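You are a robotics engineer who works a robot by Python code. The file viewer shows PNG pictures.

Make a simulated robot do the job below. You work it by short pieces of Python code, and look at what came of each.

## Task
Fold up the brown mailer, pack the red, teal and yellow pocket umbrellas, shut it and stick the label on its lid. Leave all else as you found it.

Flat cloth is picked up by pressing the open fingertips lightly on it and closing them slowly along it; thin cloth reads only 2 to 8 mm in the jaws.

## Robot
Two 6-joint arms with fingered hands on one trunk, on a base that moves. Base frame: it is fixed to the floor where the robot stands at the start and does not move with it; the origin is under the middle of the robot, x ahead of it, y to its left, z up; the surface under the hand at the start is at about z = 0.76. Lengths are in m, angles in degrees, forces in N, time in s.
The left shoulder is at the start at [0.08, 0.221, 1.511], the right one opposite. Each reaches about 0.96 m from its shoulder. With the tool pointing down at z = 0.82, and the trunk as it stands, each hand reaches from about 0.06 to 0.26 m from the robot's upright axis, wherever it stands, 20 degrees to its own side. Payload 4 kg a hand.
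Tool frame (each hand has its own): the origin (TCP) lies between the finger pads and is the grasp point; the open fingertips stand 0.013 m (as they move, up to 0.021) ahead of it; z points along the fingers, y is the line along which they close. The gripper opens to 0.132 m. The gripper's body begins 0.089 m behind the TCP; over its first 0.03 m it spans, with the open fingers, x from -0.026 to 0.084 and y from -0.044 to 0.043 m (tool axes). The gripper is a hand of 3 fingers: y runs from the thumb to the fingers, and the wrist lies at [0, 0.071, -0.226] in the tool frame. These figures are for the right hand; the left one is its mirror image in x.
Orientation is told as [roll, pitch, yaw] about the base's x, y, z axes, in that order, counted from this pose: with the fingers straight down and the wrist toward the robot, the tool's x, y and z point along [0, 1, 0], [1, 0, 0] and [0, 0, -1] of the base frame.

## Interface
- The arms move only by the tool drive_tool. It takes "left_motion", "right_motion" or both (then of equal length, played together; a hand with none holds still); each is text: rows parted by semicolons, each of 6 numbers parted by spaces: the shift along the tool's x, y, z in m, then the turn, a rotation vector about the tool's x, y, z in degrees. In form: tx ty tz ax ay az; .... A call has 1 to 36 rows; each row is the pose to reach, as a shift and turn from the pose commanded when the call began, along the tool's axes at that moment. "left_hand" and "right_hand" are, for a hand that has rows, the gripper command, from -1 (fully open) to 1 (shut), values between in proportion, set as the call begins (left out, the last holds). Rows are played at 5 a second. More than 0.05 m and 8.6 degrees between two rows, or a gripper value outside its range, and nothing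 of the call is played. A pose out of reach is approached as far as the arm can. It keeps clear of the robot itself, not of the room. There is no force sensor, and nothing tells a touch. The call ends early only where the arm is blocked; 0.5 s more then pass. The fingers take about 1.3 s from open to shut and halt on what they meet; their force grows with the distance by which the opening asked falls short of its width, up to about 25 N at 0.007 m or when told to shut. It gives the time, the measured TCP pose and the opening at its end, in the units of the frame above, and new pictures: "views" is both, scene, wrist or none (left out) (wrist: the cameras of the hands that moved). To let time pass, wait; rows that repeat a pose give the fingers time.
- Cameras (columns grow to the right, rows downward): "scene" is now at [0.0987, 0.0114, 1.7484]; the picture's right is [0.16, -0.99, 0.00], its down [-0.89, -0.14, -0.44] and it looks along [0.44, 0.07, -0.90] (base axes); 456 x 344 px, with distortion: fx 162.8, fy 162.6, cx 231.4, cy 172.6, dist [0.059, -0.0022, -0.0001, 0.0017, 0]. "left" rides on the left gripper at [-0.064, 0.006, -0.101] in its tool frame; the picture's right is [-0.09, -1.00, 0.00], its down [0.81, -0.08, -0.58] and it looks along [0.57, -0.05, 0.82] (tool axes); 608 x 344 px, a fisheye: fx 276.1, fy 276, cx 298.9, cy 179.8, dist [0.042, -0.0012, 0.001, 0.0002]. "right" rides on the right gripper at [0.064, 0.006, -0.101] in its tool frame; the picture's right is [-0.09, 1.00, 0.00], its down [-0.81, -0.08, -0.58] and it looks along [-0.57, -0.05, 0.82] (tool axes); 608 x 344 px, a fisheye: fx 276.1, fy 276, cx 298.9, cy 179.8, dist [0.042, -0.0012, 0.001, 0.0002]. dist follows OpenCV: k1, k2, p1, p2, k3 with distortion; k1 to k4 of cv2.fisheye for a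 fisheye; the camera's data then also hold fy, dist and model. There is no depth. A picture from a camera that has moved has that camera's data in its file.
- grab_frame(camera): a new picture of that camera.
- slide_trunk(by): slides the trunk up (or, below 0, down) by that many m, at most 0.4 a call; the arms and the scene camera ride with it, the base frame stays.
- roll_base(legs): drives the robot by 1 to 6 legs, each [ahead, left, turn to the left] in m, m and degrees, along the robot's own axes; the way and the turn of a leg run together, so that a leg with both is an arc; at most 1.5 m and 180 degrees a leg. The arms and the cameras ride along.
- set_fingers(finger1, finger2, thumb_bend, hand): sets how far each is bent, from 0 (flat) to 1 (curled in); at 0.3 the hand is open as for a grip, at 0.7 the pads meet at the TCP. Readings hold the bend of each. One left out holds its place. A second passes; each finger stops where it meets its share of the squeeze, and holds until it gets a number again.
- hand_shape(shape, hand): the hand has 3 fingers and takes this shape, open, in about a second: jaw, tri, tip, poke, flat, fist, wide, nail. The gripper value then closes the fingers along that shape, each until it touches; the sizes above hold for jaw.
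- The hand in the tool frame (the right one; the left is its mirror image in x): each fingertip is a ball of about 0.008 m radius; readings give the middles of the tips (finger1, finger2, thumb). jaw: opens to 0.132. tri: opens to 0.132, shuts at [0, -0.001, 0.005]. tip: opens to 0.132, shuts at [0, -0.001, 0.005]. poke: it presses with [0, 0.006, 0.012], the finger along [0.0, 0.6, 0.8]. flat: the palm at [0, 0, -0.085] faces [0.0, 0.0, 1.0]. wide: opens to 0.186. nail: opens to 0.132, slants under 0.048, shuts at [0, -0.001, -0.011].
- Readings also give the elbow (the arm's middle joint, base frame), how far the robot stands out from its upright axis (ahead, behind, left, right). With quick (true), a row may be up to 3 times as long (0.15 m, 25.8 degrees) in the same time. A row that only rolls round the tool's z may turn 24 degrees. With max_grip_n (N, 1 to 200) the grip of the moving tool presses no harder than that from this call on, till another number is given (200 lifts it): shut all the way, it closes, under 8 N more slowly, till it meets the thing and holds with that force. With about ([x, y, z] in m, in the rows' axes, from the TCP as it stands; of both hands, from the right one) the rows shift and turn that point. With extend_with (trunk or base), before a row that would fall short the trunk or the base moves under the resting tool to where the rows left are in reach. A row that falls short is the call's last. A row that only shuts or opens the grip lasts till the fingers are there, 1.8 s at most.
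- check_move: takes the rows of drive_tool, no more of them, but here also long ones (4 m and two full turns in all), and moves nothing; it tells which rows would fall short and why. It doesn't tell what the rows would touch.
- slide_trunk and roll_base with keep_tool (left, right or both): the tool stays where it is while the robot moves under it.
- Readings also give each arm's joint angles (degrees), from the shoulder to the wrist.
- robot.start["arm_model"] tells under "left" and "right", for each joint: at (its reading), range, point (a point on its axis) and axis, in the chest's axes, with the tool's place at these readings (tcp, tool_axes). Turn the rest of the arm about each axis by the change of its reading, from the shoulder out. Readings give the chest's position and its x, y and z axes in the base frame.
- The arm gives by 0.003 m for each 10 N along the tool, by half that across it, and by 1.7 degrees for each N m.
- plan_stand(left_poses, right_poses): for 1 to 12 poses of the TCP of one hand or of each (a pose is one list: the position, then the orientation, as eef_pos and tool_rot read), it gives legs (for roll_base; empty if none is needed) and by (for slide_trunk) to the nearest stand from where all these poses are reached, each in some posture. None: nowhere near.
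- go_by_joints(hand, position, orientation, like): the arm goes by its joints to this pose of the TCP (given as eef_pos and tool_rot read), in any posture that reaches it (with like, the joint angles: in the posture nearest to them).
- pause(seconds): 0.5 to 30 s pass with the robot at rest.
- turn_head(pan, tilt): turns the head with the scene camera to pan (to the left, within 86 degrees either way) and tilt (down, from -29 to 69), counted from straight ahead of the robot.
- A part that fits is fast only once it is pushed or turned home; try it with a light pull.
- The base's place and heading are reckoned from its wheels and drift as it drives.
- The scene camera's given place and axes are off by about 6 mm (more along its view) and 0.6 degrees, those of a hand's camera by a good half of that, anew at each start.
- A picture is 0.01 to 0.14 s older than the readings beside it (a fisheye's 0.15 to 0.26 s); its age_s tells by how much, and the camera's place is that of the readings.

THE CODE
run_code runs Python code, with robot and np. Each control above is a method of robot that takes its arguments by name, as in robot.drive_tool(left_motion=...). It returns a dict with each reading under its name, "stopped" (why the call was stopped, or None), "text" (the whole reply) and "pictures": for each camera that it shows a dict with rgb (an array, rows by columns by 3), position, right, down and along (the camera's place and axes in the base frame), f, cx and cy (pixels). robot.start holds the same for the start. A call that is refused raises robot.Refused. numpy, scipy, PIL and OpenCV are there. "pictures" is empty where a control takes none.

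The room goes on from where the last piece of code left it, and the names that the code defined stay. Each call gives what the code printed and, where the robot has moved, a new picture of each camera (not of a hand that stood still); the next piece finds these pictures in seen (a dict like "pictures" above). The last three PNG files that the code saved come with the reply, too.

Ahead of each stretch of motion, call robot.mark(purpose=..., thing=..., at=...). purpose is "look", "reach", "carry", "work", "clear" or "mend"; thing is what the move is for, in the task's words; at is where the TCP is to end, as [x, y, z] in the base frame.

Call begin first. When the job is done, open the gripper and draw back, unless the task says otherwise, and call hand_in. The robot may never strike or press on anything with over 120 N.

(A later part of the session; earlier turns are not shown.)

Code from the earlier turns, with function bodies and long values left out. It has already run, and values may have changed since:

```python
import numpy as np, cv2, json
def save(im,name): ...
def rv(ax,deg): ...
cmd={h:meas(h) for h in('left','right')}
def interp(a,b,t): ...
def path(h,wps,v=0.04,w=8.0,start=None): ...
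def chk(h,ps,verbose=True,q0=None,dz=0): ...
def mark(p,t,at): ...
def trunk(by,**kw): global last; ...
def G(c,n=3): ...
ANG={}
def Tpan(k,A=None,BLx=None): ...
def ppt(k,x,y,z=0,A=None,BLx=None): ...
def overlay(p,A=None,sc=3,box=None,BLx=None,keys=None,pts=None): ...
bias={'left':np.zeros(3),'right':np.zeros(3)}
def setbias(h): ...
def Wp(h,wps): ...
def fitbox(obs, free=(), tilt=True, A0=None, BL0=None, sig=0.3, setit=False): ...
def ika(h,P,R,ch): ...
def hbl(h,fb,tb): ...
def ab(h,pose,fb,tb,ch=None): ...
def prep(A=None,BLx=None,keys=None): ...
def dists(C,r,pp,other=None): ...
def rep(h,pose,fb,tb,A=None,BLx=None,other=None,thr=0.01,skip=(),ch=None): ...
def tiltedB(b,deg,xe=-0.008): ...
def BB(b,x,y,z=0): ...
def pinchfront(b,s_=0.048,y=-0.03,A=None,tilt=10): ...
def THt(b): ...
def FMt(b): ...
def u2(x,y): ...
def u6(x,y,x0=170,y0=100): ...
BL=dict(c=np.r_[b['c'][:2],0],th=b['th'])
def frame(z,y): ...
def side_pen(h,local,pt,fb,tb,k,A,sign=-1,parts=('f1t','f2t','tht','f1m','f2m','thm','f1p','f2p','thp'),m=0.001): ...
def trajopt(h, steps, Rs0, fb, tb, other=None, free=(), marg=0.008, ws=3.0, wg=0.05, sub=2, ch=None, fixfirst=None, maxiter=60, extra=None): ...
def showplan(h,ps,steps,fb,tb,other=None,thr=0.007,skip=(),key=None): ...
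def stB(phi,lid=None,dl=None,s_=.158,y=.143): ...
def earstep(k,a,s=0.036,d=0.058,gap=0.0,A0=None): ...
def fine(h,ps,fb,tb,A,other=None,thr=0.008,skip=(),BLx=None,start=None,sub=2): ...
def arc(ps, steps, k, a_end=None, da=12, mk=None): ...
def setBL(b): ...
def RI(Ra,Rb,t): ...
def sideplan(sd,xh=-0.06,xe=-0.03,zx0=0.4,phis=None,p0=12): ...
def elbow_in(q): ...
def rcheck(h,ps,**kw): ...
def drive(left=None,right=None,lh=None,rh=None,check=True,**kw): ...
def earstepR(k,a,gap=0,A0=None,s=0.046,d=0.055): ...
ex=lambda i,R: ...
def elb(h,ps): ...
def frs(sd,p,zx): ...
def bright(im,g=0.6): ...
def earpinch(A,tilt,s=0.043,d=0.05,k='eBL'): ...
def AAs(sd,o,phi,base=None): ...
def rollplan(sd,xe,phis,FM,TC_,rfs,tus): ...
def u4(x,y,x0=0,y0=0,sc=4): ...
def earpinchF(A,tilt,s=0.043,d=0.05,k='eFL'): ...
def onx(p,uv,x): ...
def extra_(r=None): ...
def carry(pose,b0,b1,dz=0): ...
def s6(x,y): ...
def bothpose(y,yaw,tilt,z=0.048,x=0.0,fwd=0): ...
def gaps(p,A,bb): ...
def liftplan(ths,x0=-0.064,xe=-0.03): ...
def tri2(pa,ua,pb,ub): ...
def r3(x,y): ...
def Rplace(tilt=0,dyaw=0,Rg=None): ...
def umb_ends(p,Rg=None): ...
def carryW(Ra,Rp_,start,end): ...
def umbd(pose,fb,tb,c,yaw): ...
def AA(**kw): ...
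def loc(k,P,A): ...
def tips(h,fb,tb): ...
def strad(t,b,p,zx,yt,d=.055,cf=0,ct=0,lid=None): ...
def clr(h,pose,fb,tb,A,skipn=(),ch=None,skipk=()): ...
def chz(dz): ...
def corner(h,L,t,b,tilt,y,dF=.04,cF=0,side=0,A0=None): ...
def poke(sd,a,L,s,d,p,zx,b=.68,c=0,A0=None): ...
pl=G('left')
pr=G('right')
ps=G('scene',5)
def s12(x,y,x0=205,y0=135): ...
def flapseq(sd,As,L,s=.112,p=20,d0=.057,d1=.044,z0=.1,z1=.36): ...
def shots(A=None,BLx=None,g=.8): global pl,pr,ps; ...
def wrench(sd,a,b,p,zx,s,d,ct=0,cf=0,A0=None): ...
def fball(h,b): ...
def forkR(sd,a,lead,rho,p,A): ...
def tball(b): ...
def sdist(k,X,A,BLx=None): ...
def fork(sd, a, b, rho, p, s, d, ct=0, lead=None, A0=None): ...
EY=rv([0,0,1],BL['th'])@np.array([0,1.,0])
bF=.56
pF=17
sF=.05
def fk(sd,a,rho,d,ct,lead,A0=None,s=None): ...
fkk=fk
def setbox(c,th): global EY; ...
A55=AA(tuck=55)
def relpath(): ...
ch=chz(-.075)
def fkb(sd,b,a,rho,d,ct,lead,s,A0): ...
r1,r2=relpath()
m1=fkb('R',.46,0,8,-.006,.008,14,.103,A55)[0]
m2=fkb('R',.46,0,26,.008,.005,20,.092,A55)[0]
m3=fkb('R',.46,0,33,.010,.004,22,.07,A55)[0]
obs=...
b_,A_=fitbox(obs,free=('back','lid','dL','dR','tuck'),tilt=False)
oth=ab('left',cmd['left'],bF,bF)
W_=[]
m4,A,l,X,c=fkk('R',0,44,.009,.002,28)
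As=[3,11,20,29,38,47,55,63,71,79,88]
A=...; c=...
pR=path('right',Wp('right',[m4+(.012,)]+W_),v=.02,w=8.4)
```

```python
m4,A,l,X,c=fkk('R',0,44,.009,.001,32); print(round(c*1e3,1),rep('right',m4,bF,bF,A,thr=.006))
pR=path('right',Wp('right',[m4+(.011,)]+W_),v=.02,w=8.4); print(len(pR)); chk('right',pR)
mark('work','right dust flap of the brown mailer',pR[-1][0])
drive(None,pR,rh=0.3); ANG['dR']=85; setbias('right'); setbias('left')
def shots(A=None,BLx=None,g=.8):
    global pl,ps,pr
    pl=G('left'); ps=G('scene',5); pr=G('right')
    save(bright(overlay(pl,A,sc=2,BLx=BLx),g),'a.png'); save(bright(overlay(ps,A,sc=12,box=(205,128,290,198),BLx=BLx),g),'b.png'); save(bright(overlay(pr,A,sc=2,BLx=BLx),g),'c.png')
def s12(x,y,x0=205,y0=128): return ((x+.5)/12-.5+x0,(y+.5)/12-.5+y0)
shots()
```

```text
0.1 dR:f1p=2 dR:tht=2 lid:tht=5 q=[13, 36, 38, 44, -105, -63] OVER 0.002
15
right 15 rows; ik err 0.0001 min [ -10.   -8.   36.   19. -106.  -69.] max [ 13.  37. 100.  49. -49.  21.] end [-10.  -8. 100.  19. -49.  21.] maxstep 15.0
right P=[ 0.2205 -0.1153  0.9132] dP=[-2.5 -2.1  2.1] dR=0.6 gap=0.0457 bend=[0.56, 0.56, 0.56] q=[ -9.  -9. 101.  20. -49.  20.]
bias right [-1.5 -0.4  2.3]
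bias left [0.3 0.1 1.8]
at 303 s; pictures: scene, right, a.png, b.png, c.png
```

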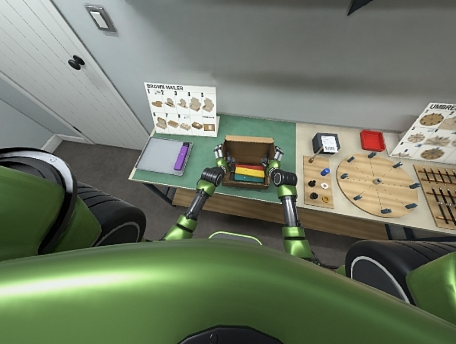

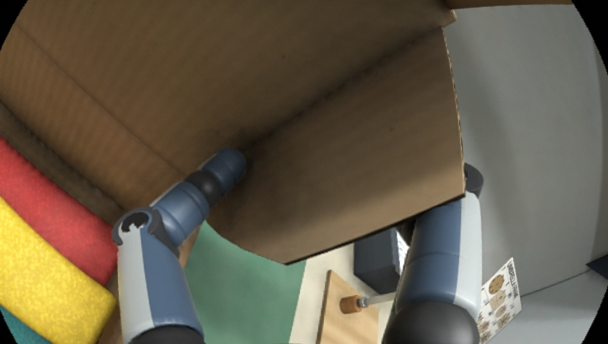

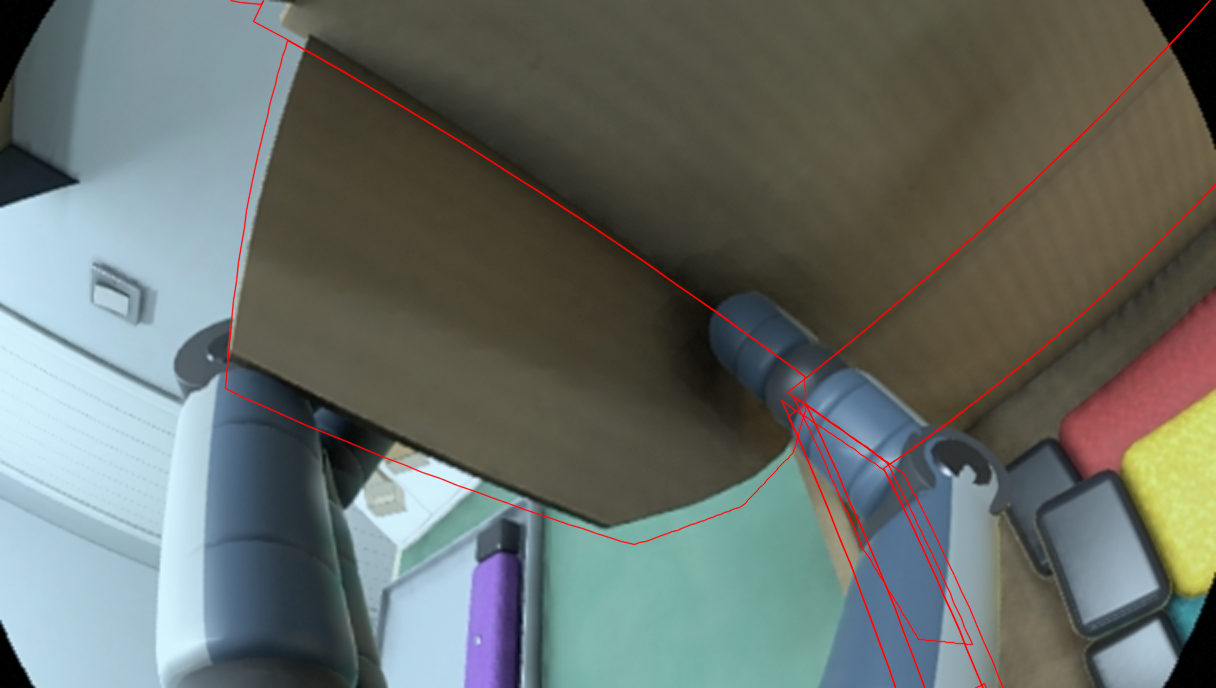

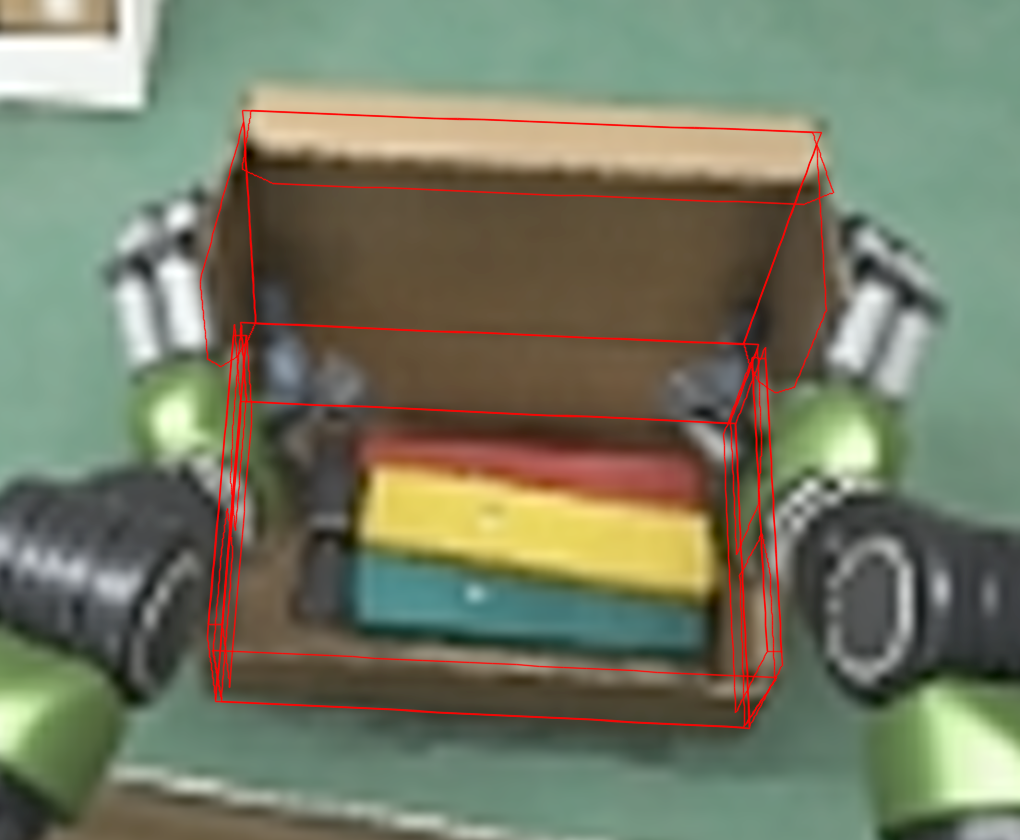

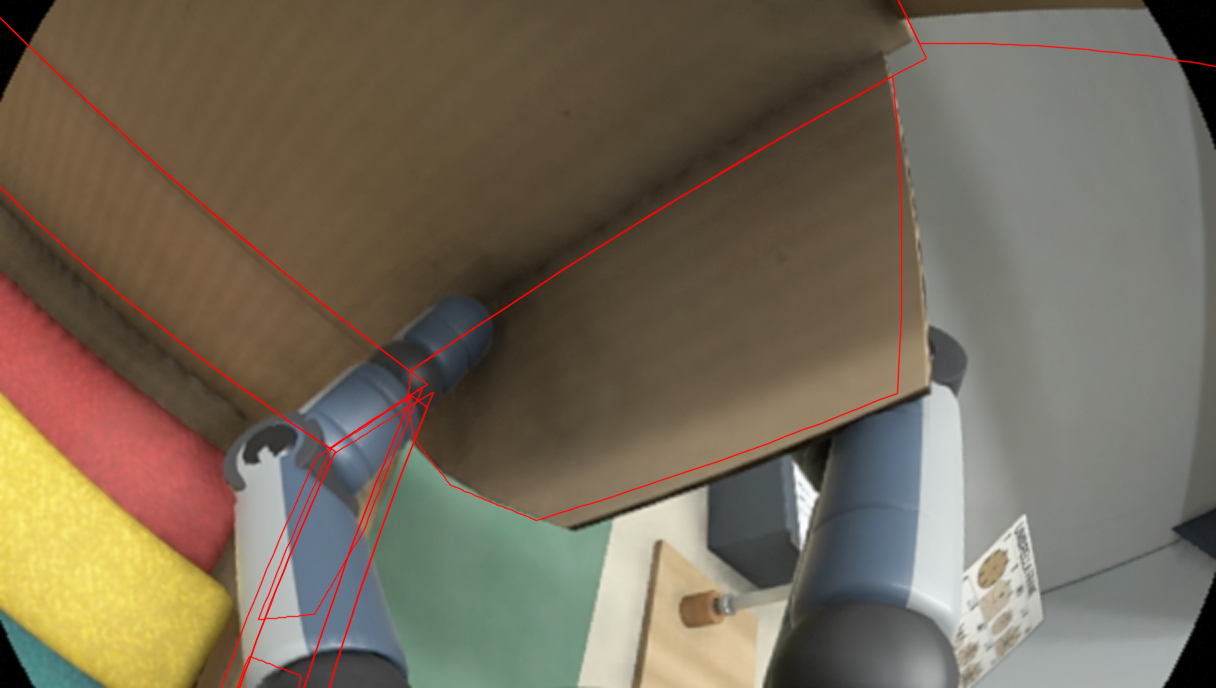

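```python
obs=[(pl,'dL',(.2974,.1875),u2(230,354)),(pl,'dL',(.2355,.1885),u2(607,525)),(pl,'lid',(.321,.1205),u2(309,37)),(pl,'lid',(.3283,.1205),u2(281,24)),
     (pr,'lid',(.3283,-.1205),u2(912,40)),(pr,'lid',(.321,-.1205),u2(884,54)),(pr,'dR',(.2974,-.1875),u2(930,391)),(pr,'dR',(.2355,-.1885),u2(573,528)),
     (ps,'lid',(.329,.118),s12(251,88)),(ps,'lid',(.329,-.118),s12(820,118)),(ps,'tuck',(.398,.108),s12(265,152)),(ps,'tuck',(.398,-.108),s12(805,184))]
b_,A_=fitbox(obs,free=('lid','dL','dR','tuck'),tilt=False)
print(BL)
def pk(sd,a,L,s,d,p,zx,b=bF,c=0,A0=None,rho=0):
    h='right' if sd=='R' else 'left'; sg=-1 if sd=='R' else 1; k='d'+sd
    A=dict(A0 or ANG); A[k]=a; A['lid']=L+90-A['back']
    R=rv([0,0,1],sg*np.degrees(np.arctan(zx)))@rv(EY,rho)@frs(sd,p,0); T=tips(h,b,b)
    P=ppt(k,.163+s,sg*(.1205+d),-.0095-c,A)-R@T[0]
    C,r=fball(h,b); C2,r2_=tball(b); C=np.r_[C,C2]; r=np.r_[r,r2_]
    for _ in range(3):
        e=(sdist(k,P+C@R.T,A)[0]-r).min()-.0015-c
        if e<-1e-4: P=P+Tpan(k,A)[:3,2]*e
    return (P,R),A
A0=AA(tuck=57,dL=100,dR=100)
for sd,h in(('L','left'),('R','right')):
  for a,L,s,d,zx in((43,-2,.112,.054,.6),(70,0,.112,.05,.55),(100,2,.112,.045,.5),(100,20,.113,.044,.5),(98,40,.115,.042,.5),(96,54,.116,.04,.5)):
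    po,A=pk(sd,a,L,s,d,30,zx,A0=A0); print(sd,a,L,rep(h,po,bF,bF,A,thr=.012))
```

```text
c [ 0.1383  0.0095 -0.0003] th 4.8 tilt [-0.4 -0. ] {'lid': -2.2, 'dL': 76.8, 'dR': 76.7, 'tuck': 60.5} res [0.9 1.  2.8 1.8 2.1 3.5 2.1 1.5 0.7 1.3 1.6 0.2]
{'c': array([0.13978135, 0.00695449, 0.        ]), 'th': 6.24383747627766}
L 43 -2 dL:f1m=1 dL:f1t=2 q=[14, 5, 101, 19, -97, -64]
L 70 0 dL:f1m=5 dL:f1t=1 q=[12, 3, 103, 19, -97, -64]
L 100 2 dL:f1m=8 dL:f1t=2 dL:f2t=8 q=[9, 3, 103, 18, -97, -63]
L 100 20 dL:f1m=7 dL:f1t=2 dL:f2t=9 q=[9, -2, 105, 18, -94, -64]
L 98 40 dL:f1m=6 dL:f1t=2 dL:f2t=10 q=[10, -7, 105, 18, -90, -66]
L 96 54 dL:f1m=6 dL:f1t=2 dL:f2t=11 q=[10, -8, 102, 19, -86, -68]
R 43 -2 dR:f1m=2 dR:f1t=2 q=[13, 15, 88, 20, -98, -74]
R 70 0 dR:f1m=5 dR:f1t=2 q=[12, 12, 91, 20, -99, -75]
R 100 2 dR:f1m=8 dR:f1t=1 dR:f2t=8 q=[9, 11, 92, 20, -99, -74]
R 100 20 dR:f1m=7 dR:f1t=2 dR:f2t=9 q=[10, 6, 95, 20, -97, -76]
R 98 40 dR:f1m=6 dR:f1t=1 dR:f2t=10 q=[12, 2, 95, 20, -94, -79]
R 96 54 dR:f1m=6 dR:f1t=2 dR:f2t=11 q=[12, 1, 93, 20, -90, -81]
at 303 s; pictures: none, as the robot has not moved
```

```python
setbox([.139,.0087],5.2); ANG.update(back=89,lid=-1,dL=77,dR=77,tuck=58)
P2={}
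for sd,h in(('L','left'),('R','right')):
    k='d'+sd
    u1=fkk(sd,62,35,.024,.002,17)[0]; u2_=fkk(sd,46,39,.045,.005,17)[0]; u3=fkk(sd,42,36,.074,.004,13,s=.048)[0]
    u4=pk(sd,42,-2,.112,.056,25,.8,c=.010,rho=15)[0]; u5=pk(sd,42,-2,.112,.055,30,.6,c=.005)[0]
    P2[h]=path(h,Wp(h,[u1,u2_,u3,u4,u5]),v=.03,w=8.3); print(h,len(P2[h])); chk(h,P2[h]); elb(h,P2[h])
    for aa in(36,48):
        A=AA(**{k:aa}); print(' flap',aa)
        for i,p in enumerate(P2[h]):
            if i>=3: print('  ',i,rep(h,(p[0]+bias[h],p[1]),bF,bF,A,thr=.005))
```

```text
left 14
left 14 rows; ik err 0.0001 min [  -8.  -12.   94.   19. -101.  -66.] max [ 19.   7. 104.  48. -49.  19.] end [ 15.   7.  98.  19. -97. -66.] maxstep 18.0
[(0.036, 0.226), (0.046, 0.221), (0.063, 0.219), (0.078, 0.22), (0.098, 0.226), (0.104, 0.228), (0.11, 0.232), (0.122, 0.236), (0.134, 0.24), (0.146, 0.243), (0.156, 0.246), (0.157, 0.244), (0.156, 0.243), (0.155, 0.241)]
 flap 36
   3 dL:f1m=-3 dL:f1p=-3 dL:f1t=3 q=[9, -6, 100, 44, -78, -15]
   4 dL:f1m=5 dL:f1t=4 q=[14, -2, 96, 48, -87, -24]
   5 dL:f1t=2 q=[17, -2, 95, 48, -91, -29]
   6 dL:f1t=1 q=[19, 0, 94, 47, -95, -34]
   7 dL:f1t=2 q=[19, 2, 94, 43, -98, -39]
   8 dL:f1t=3 q=[19, 4, 94, 38, -99, -45]
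   9 dL:f1t=5 q=[18, 5, 94, 34, -100, -50]
   10  q=[18, 7, 94, 29, -101, -55]
   11 dL:f1t=4 q=[17, 7, 95, 26, -100, -59]
   12 dL:f1m=2 dL:f1t=2 q=[16, 7, 97, 22, -99, -62]
   13 dL:f1m=0 dL:f1t=1 q=[15, 7, 98, 19, -97, -66]
 flap 48
   3  q=[9, -6, 100, 44, -78, -15]
   4 dL:tht=5 q=[14, -2, 96, 48, -87, -24]
   5 dL:tht=2 q=[17, -2, 95, 48, -91, -29]
   6  q=[19, 0, 94, 47, -95, -34]
   7  q=[19, 2, 94, 43, -98, -39]
   8  q=[19, 4, 94, 38, -99, -45]
   9  q=[18, 5, 94, 34, -100, -50]
   10  q=[18, 7, 94, 29, -101, -55]
   11  q=[17, 7, 95, 26, -100, -59]
   12  q=[16, 7, 97, 22, -99, -62]
   13  q=[15, 7, 98, 19, -97, -66]
right 14
right 14 rows; ik err 0.0001 min [  -4.   -7.   82.   20. -102.  -74.] max [ 19.  16. 100.  49. -57.   6.] end [ 14.  15.  88.  20. -97. -74.] maxstep 14.0
[(0.069, -0.222), (0.084, -0.222), (0.105, -0.225), (0.126, -0.231), (0.151, -0.241), (0.158, -0.246), (0.165, -0.252), (0.178, -0.255), (0.189, -0.258), (0.2, -0.26), (0.21, -0.261), (0.209, -0.258), (0.207, -0.256), (0.205, -0.253)]
 flap 36
   3 dR:f1m=-3 dR:f1p=-3 dR:f1t=3 q=[11, 2, 92, 46, -84, -23]
   4 dR:f1m=5 dR:f1t=4 q=[15, 6, 87, 49, -93, -31]
   5 dR:f1t=2 q=[17, 7, 85, 48, -97, -36]
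   6 dR:f1t=1 q=[19, 8, 84, 46, -100, -41]
   7 dR:f1t=2 q=[18, 10, 83, 42, -101, -47]
   8 dR:f1t=3 q=[18, 12, 83, 38, -102, -52]
   9 dR:f1t=5 q=[17, 14, 83, 33, -103, -58]
   10  q=[16, 16, 83, 29, -103, -63]
   11 dR:f1t=4 q=[15, 15, 85, 26, -101, -67]
   12 dR:f1m=2 dR:f1t=2 q=[15, 15, 86, 23, -99, -70]
   13 dR:f1m=0 dR:f1t=1 q=[14, 15, 88, 20, -98, -74]
 flap 48
   3  q=[11, 2, 92, 46, -84, -23]
   4 dR:tht=5 q=[15, 6, 87, 49, -93, -31]
   5 dR:tht=2 q=[17, 7, 85, 48, -97, -36]
   6  q=[19, 8, 84, 46, -100, -41]
   7  q=[18, 10, 83, 42, -101, -47]
   8  q=[18, 12, 83, 38, -102, -52]
   9  q=[17, 14, 83, 33, -103, -58]
   10  q=[16, 16, 83, 29, -103, -63]
   11  q=[15, 15, 85, 26, -101, -67]
   12  q=[15, 15, 86, 23, -99, -70]
   13  q=[14, 15, 88, 20, -98, -74]
at 303 s; pictures: none, as the robot has not moved
```

```python
mark('reach','dust flaps of the brown mailer (outer faces)',P2['right'][-1][0])
drive(P2['left'],P2['right']); ANG.update(dL=42,dR=42)
for h in cmd: setbias(h)
shots()
```

```text
left P=[0.1858 0.2068 0.9293] dP=[-0.6 -1.6  3.4] dR=0.3 gap=0.0475 bend=[0.56, 0.56, 0.55] q=[ 15.   6. 100.  19. -98. -65.]
right P=[ 0.2216 -0.1807  0.926 ] dP=[-2.  -1.9  0.6] dR=0.3 gap=0.0453 bend=[0.56, 0.56, 0.56] q=[ 14.  14.  89.  20. -98. -74.]
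bias left [-0.8 -1.4  1.5]
bias right [-2.4 -1.5  3.3]
at 306 s; pictures: scene, right, left, a.png, b.png, c.png
```

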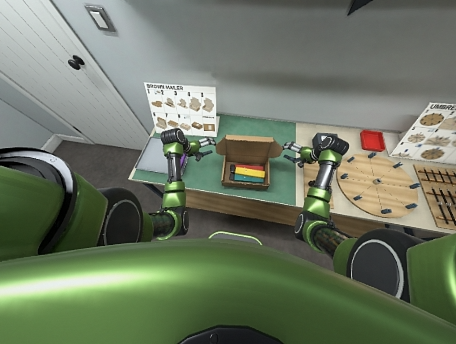

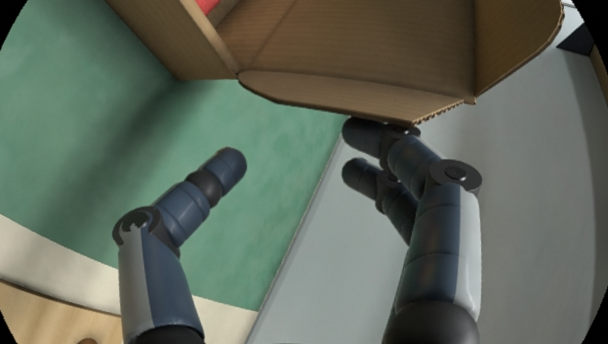

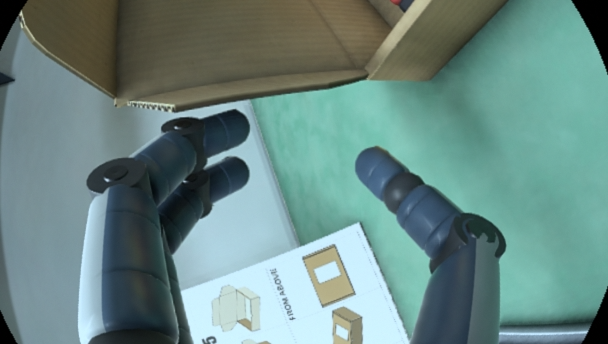

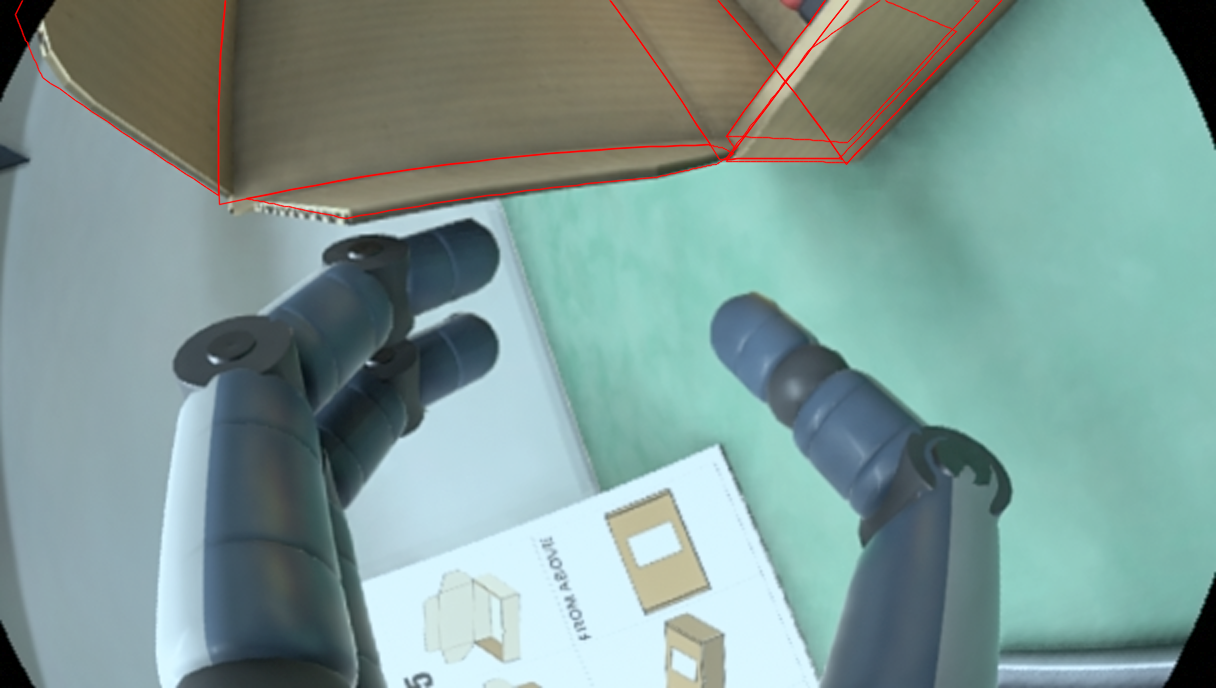

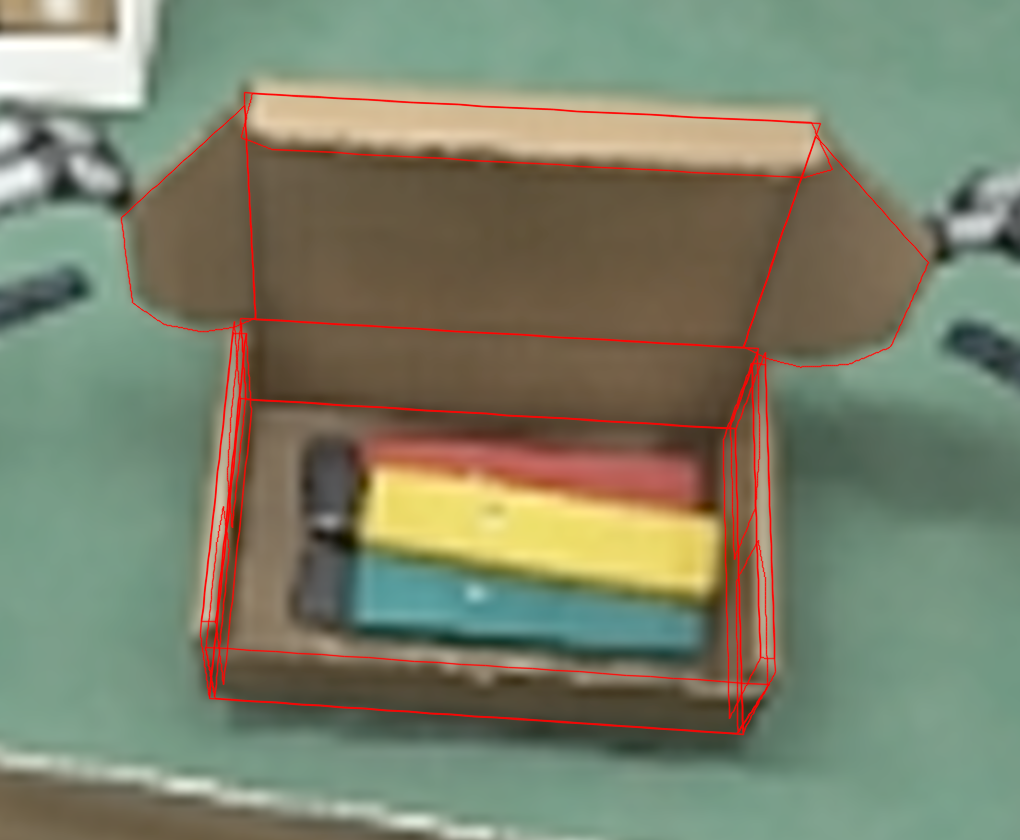

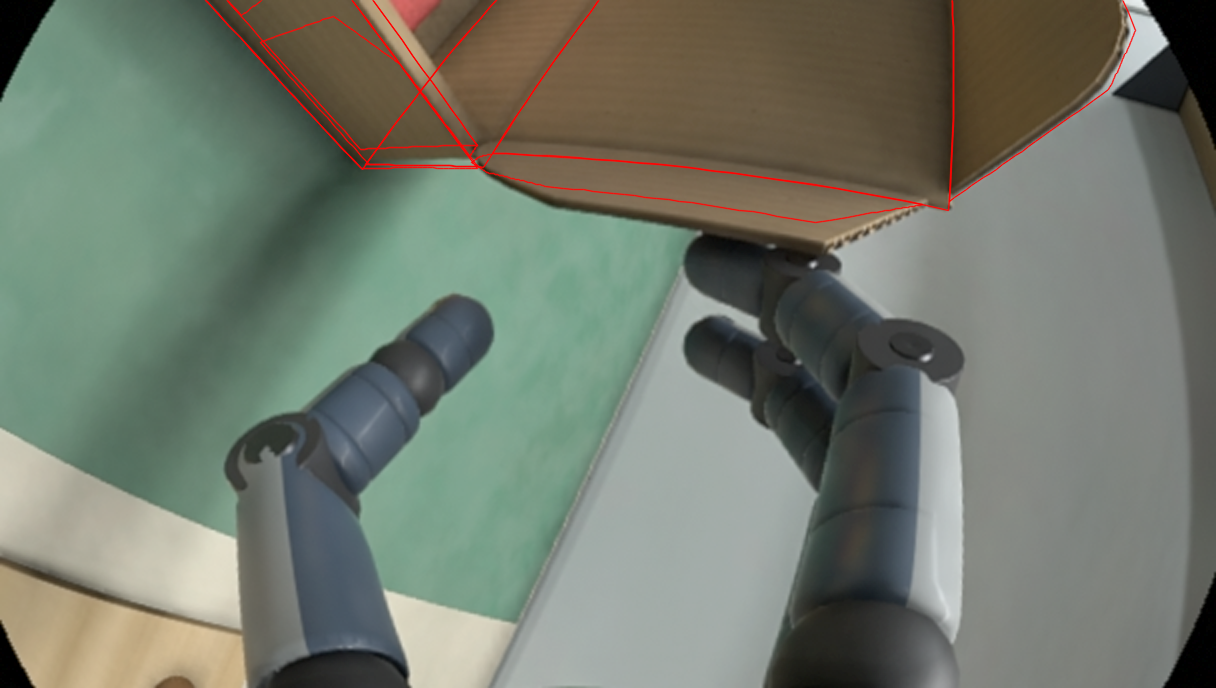

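```python
setbox([.138,.0087],5.3); ANG.update(back=87.5,lid=-.3,tuck=57)
As=[42,52,63,74,84,93,101]
for sd,h in(('L','left'),('R','right')):
    W_=[pk(sd,a,-3+3*(a-42)/59,.112,.054-.009*(a-42)/59,30,.6-.1*(a-42)/59)[0] for a in As]
    P2[h]=Wp(h,W_); chk(h,P2[h])
mark('work','dust flaps of the brown mailer',P2['right'][-1][0])
drive(P2['left'],P2['right']); ANG.update(dL=101,dR=101,lid=2.5)
for h in cmd: setbias(h)
shots()
```

```text
left 7 rows; ik err 0.0001 min [  9.   4.  98.  19. -98. -65.] max [ 14.   7. 101.  19. -97. -64.] end [  9.   4. 101.  19. -97. -64.] maxstep 1.0
right 7 rows; ik err 0.0001 min [  9.  11.  88.  20. -98. -73.] max [ 13.  15.  92.  20. -97. -73.] end [  9.  12.  92.  20. -98. -73.] maxstep 2.0
left P=[0.1704 0.1582 0.9266] dP=[-0.   0.1  1.2] dR=0.4 gap=0.0469 bend=[0.56, 0.56, 0.55] q=[  9.   4. 102.  18. -98. -64.]
right P=[ 0.1951 -0.133   0.9259] dP=[-3.6 -3.6  2.3] dR=0.2 gap=0.0457 bend=[0.57, 0.56, 0.56] q=[  9.  11.  93.  20. -99. -73.]
bias left [-1.  -0.2  0.7]
bias right [-0.9 -1.6  3.2]
at 308 s; pictures: scene, right, left, a.png, b.png, c.png
```

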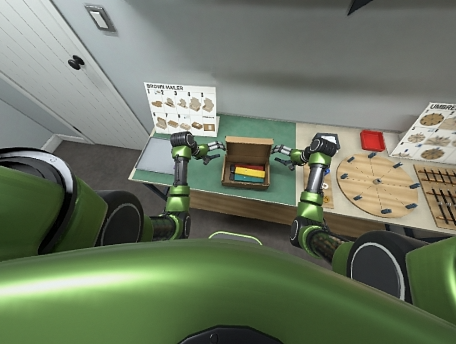

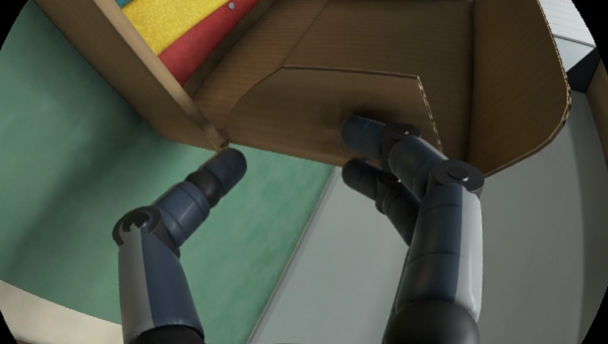

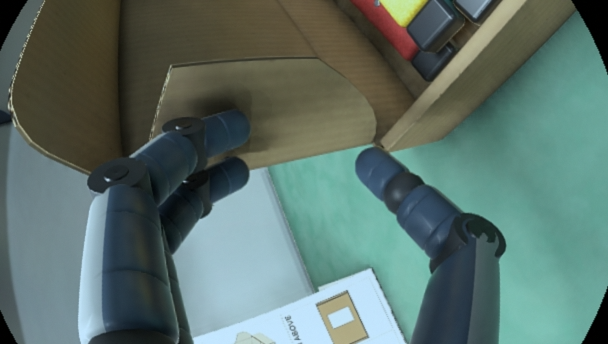

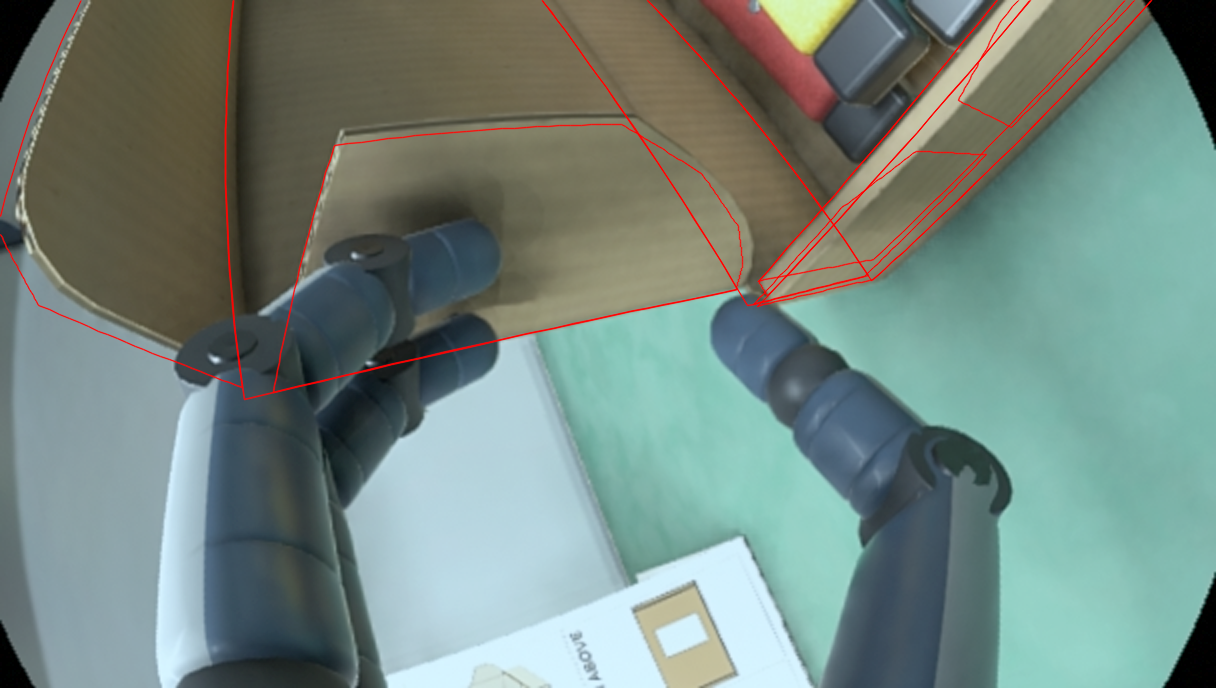

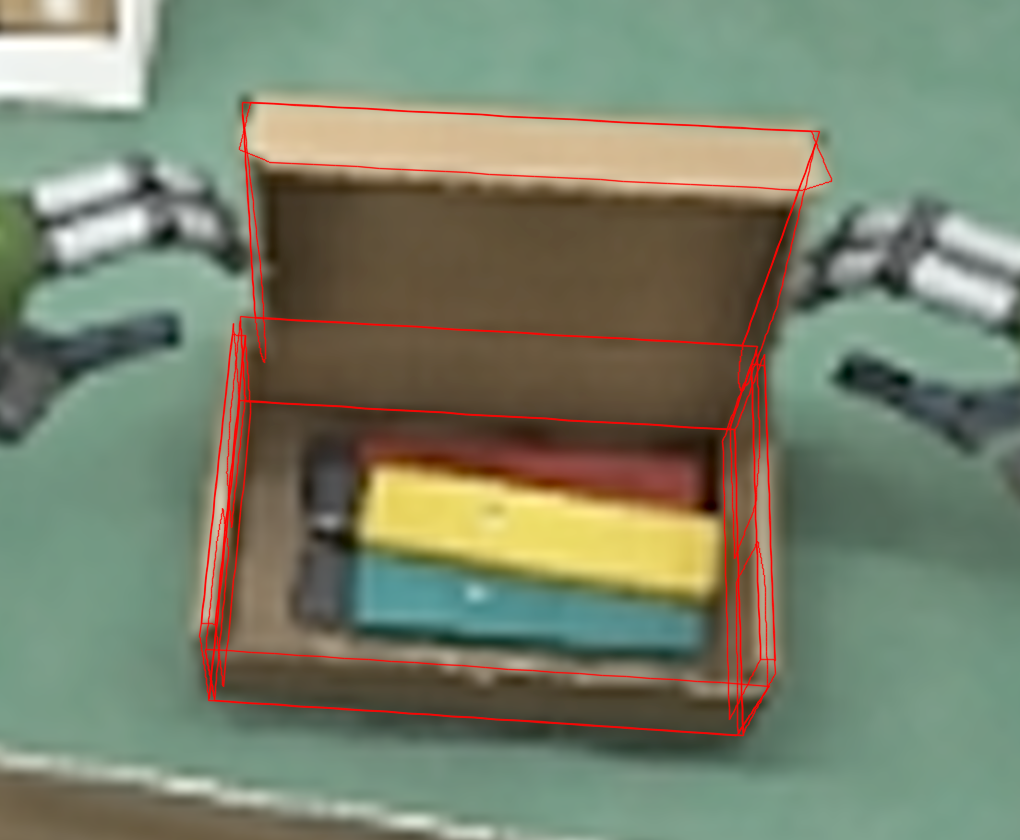

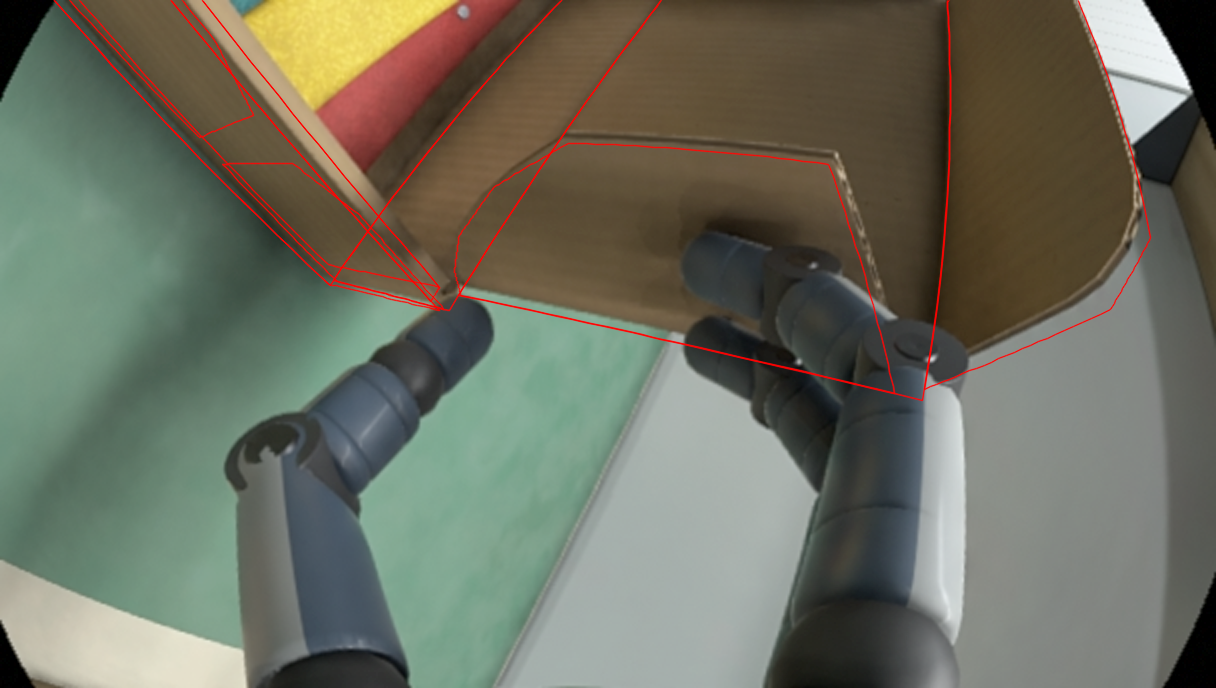

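```python
ANG.update(tuck=61)
Ls=[4,9,15,21,28]
for sd,h in(('L','left'),('R','right')):
    W_=[pk(sd,100,L,.112-.002*L/28,.045,30,.5,A0=AA(back=89))[0] for L in Ls]
    P2[h]=Wp(h,W_); chk(h,P2[h])
mark('work','lid of the brown mailer',P2['right'][-1][0])
drive(P2['left'],P2['right']); ANG.update(back=89,lid=29)
for h in cmd: setbias(h)
shots()
```

```text
left 5 rows; ik err 0.0001 min [  9.  -3. 102.  19. -97. -66.] max [ 10.   3. 104.  19. -93. -64.] end [ 10.  -3. 104.  19. -93. -66.] maxstep 2.0
right 5 rows; ik err 0.0001 min [  9.   4.  93.  20. -98. -76.] max [ 10.  10.  96.  20. -95. -73.] end [ 10.   4.  96.  20. -95. -76.] maxstep 2.0
left P=[0.1222 0.1521 0.8912] dP=[-0.3 -1.1  1.4] dR=0.3 gap=0.0467 bend=[0.56, 0.56, 0.55] q=[  9.  -4. 105.  18. -93. -66.]
right P=[ 0.1472 -0.1364  0.8898] dP=[-2.  -1.7  2.6] dR=0.3 gap=0.0461 bend=[0.56, 0.56, 0.56] q=[ 11.   3.  97.  20. -95. -76.]
bias left [-0.4 -0.9  0.7]
bias right [-0.2 -1.   3.5]
at 310 s; pictures: scene, right, left, a.png, b.png, c.png
```

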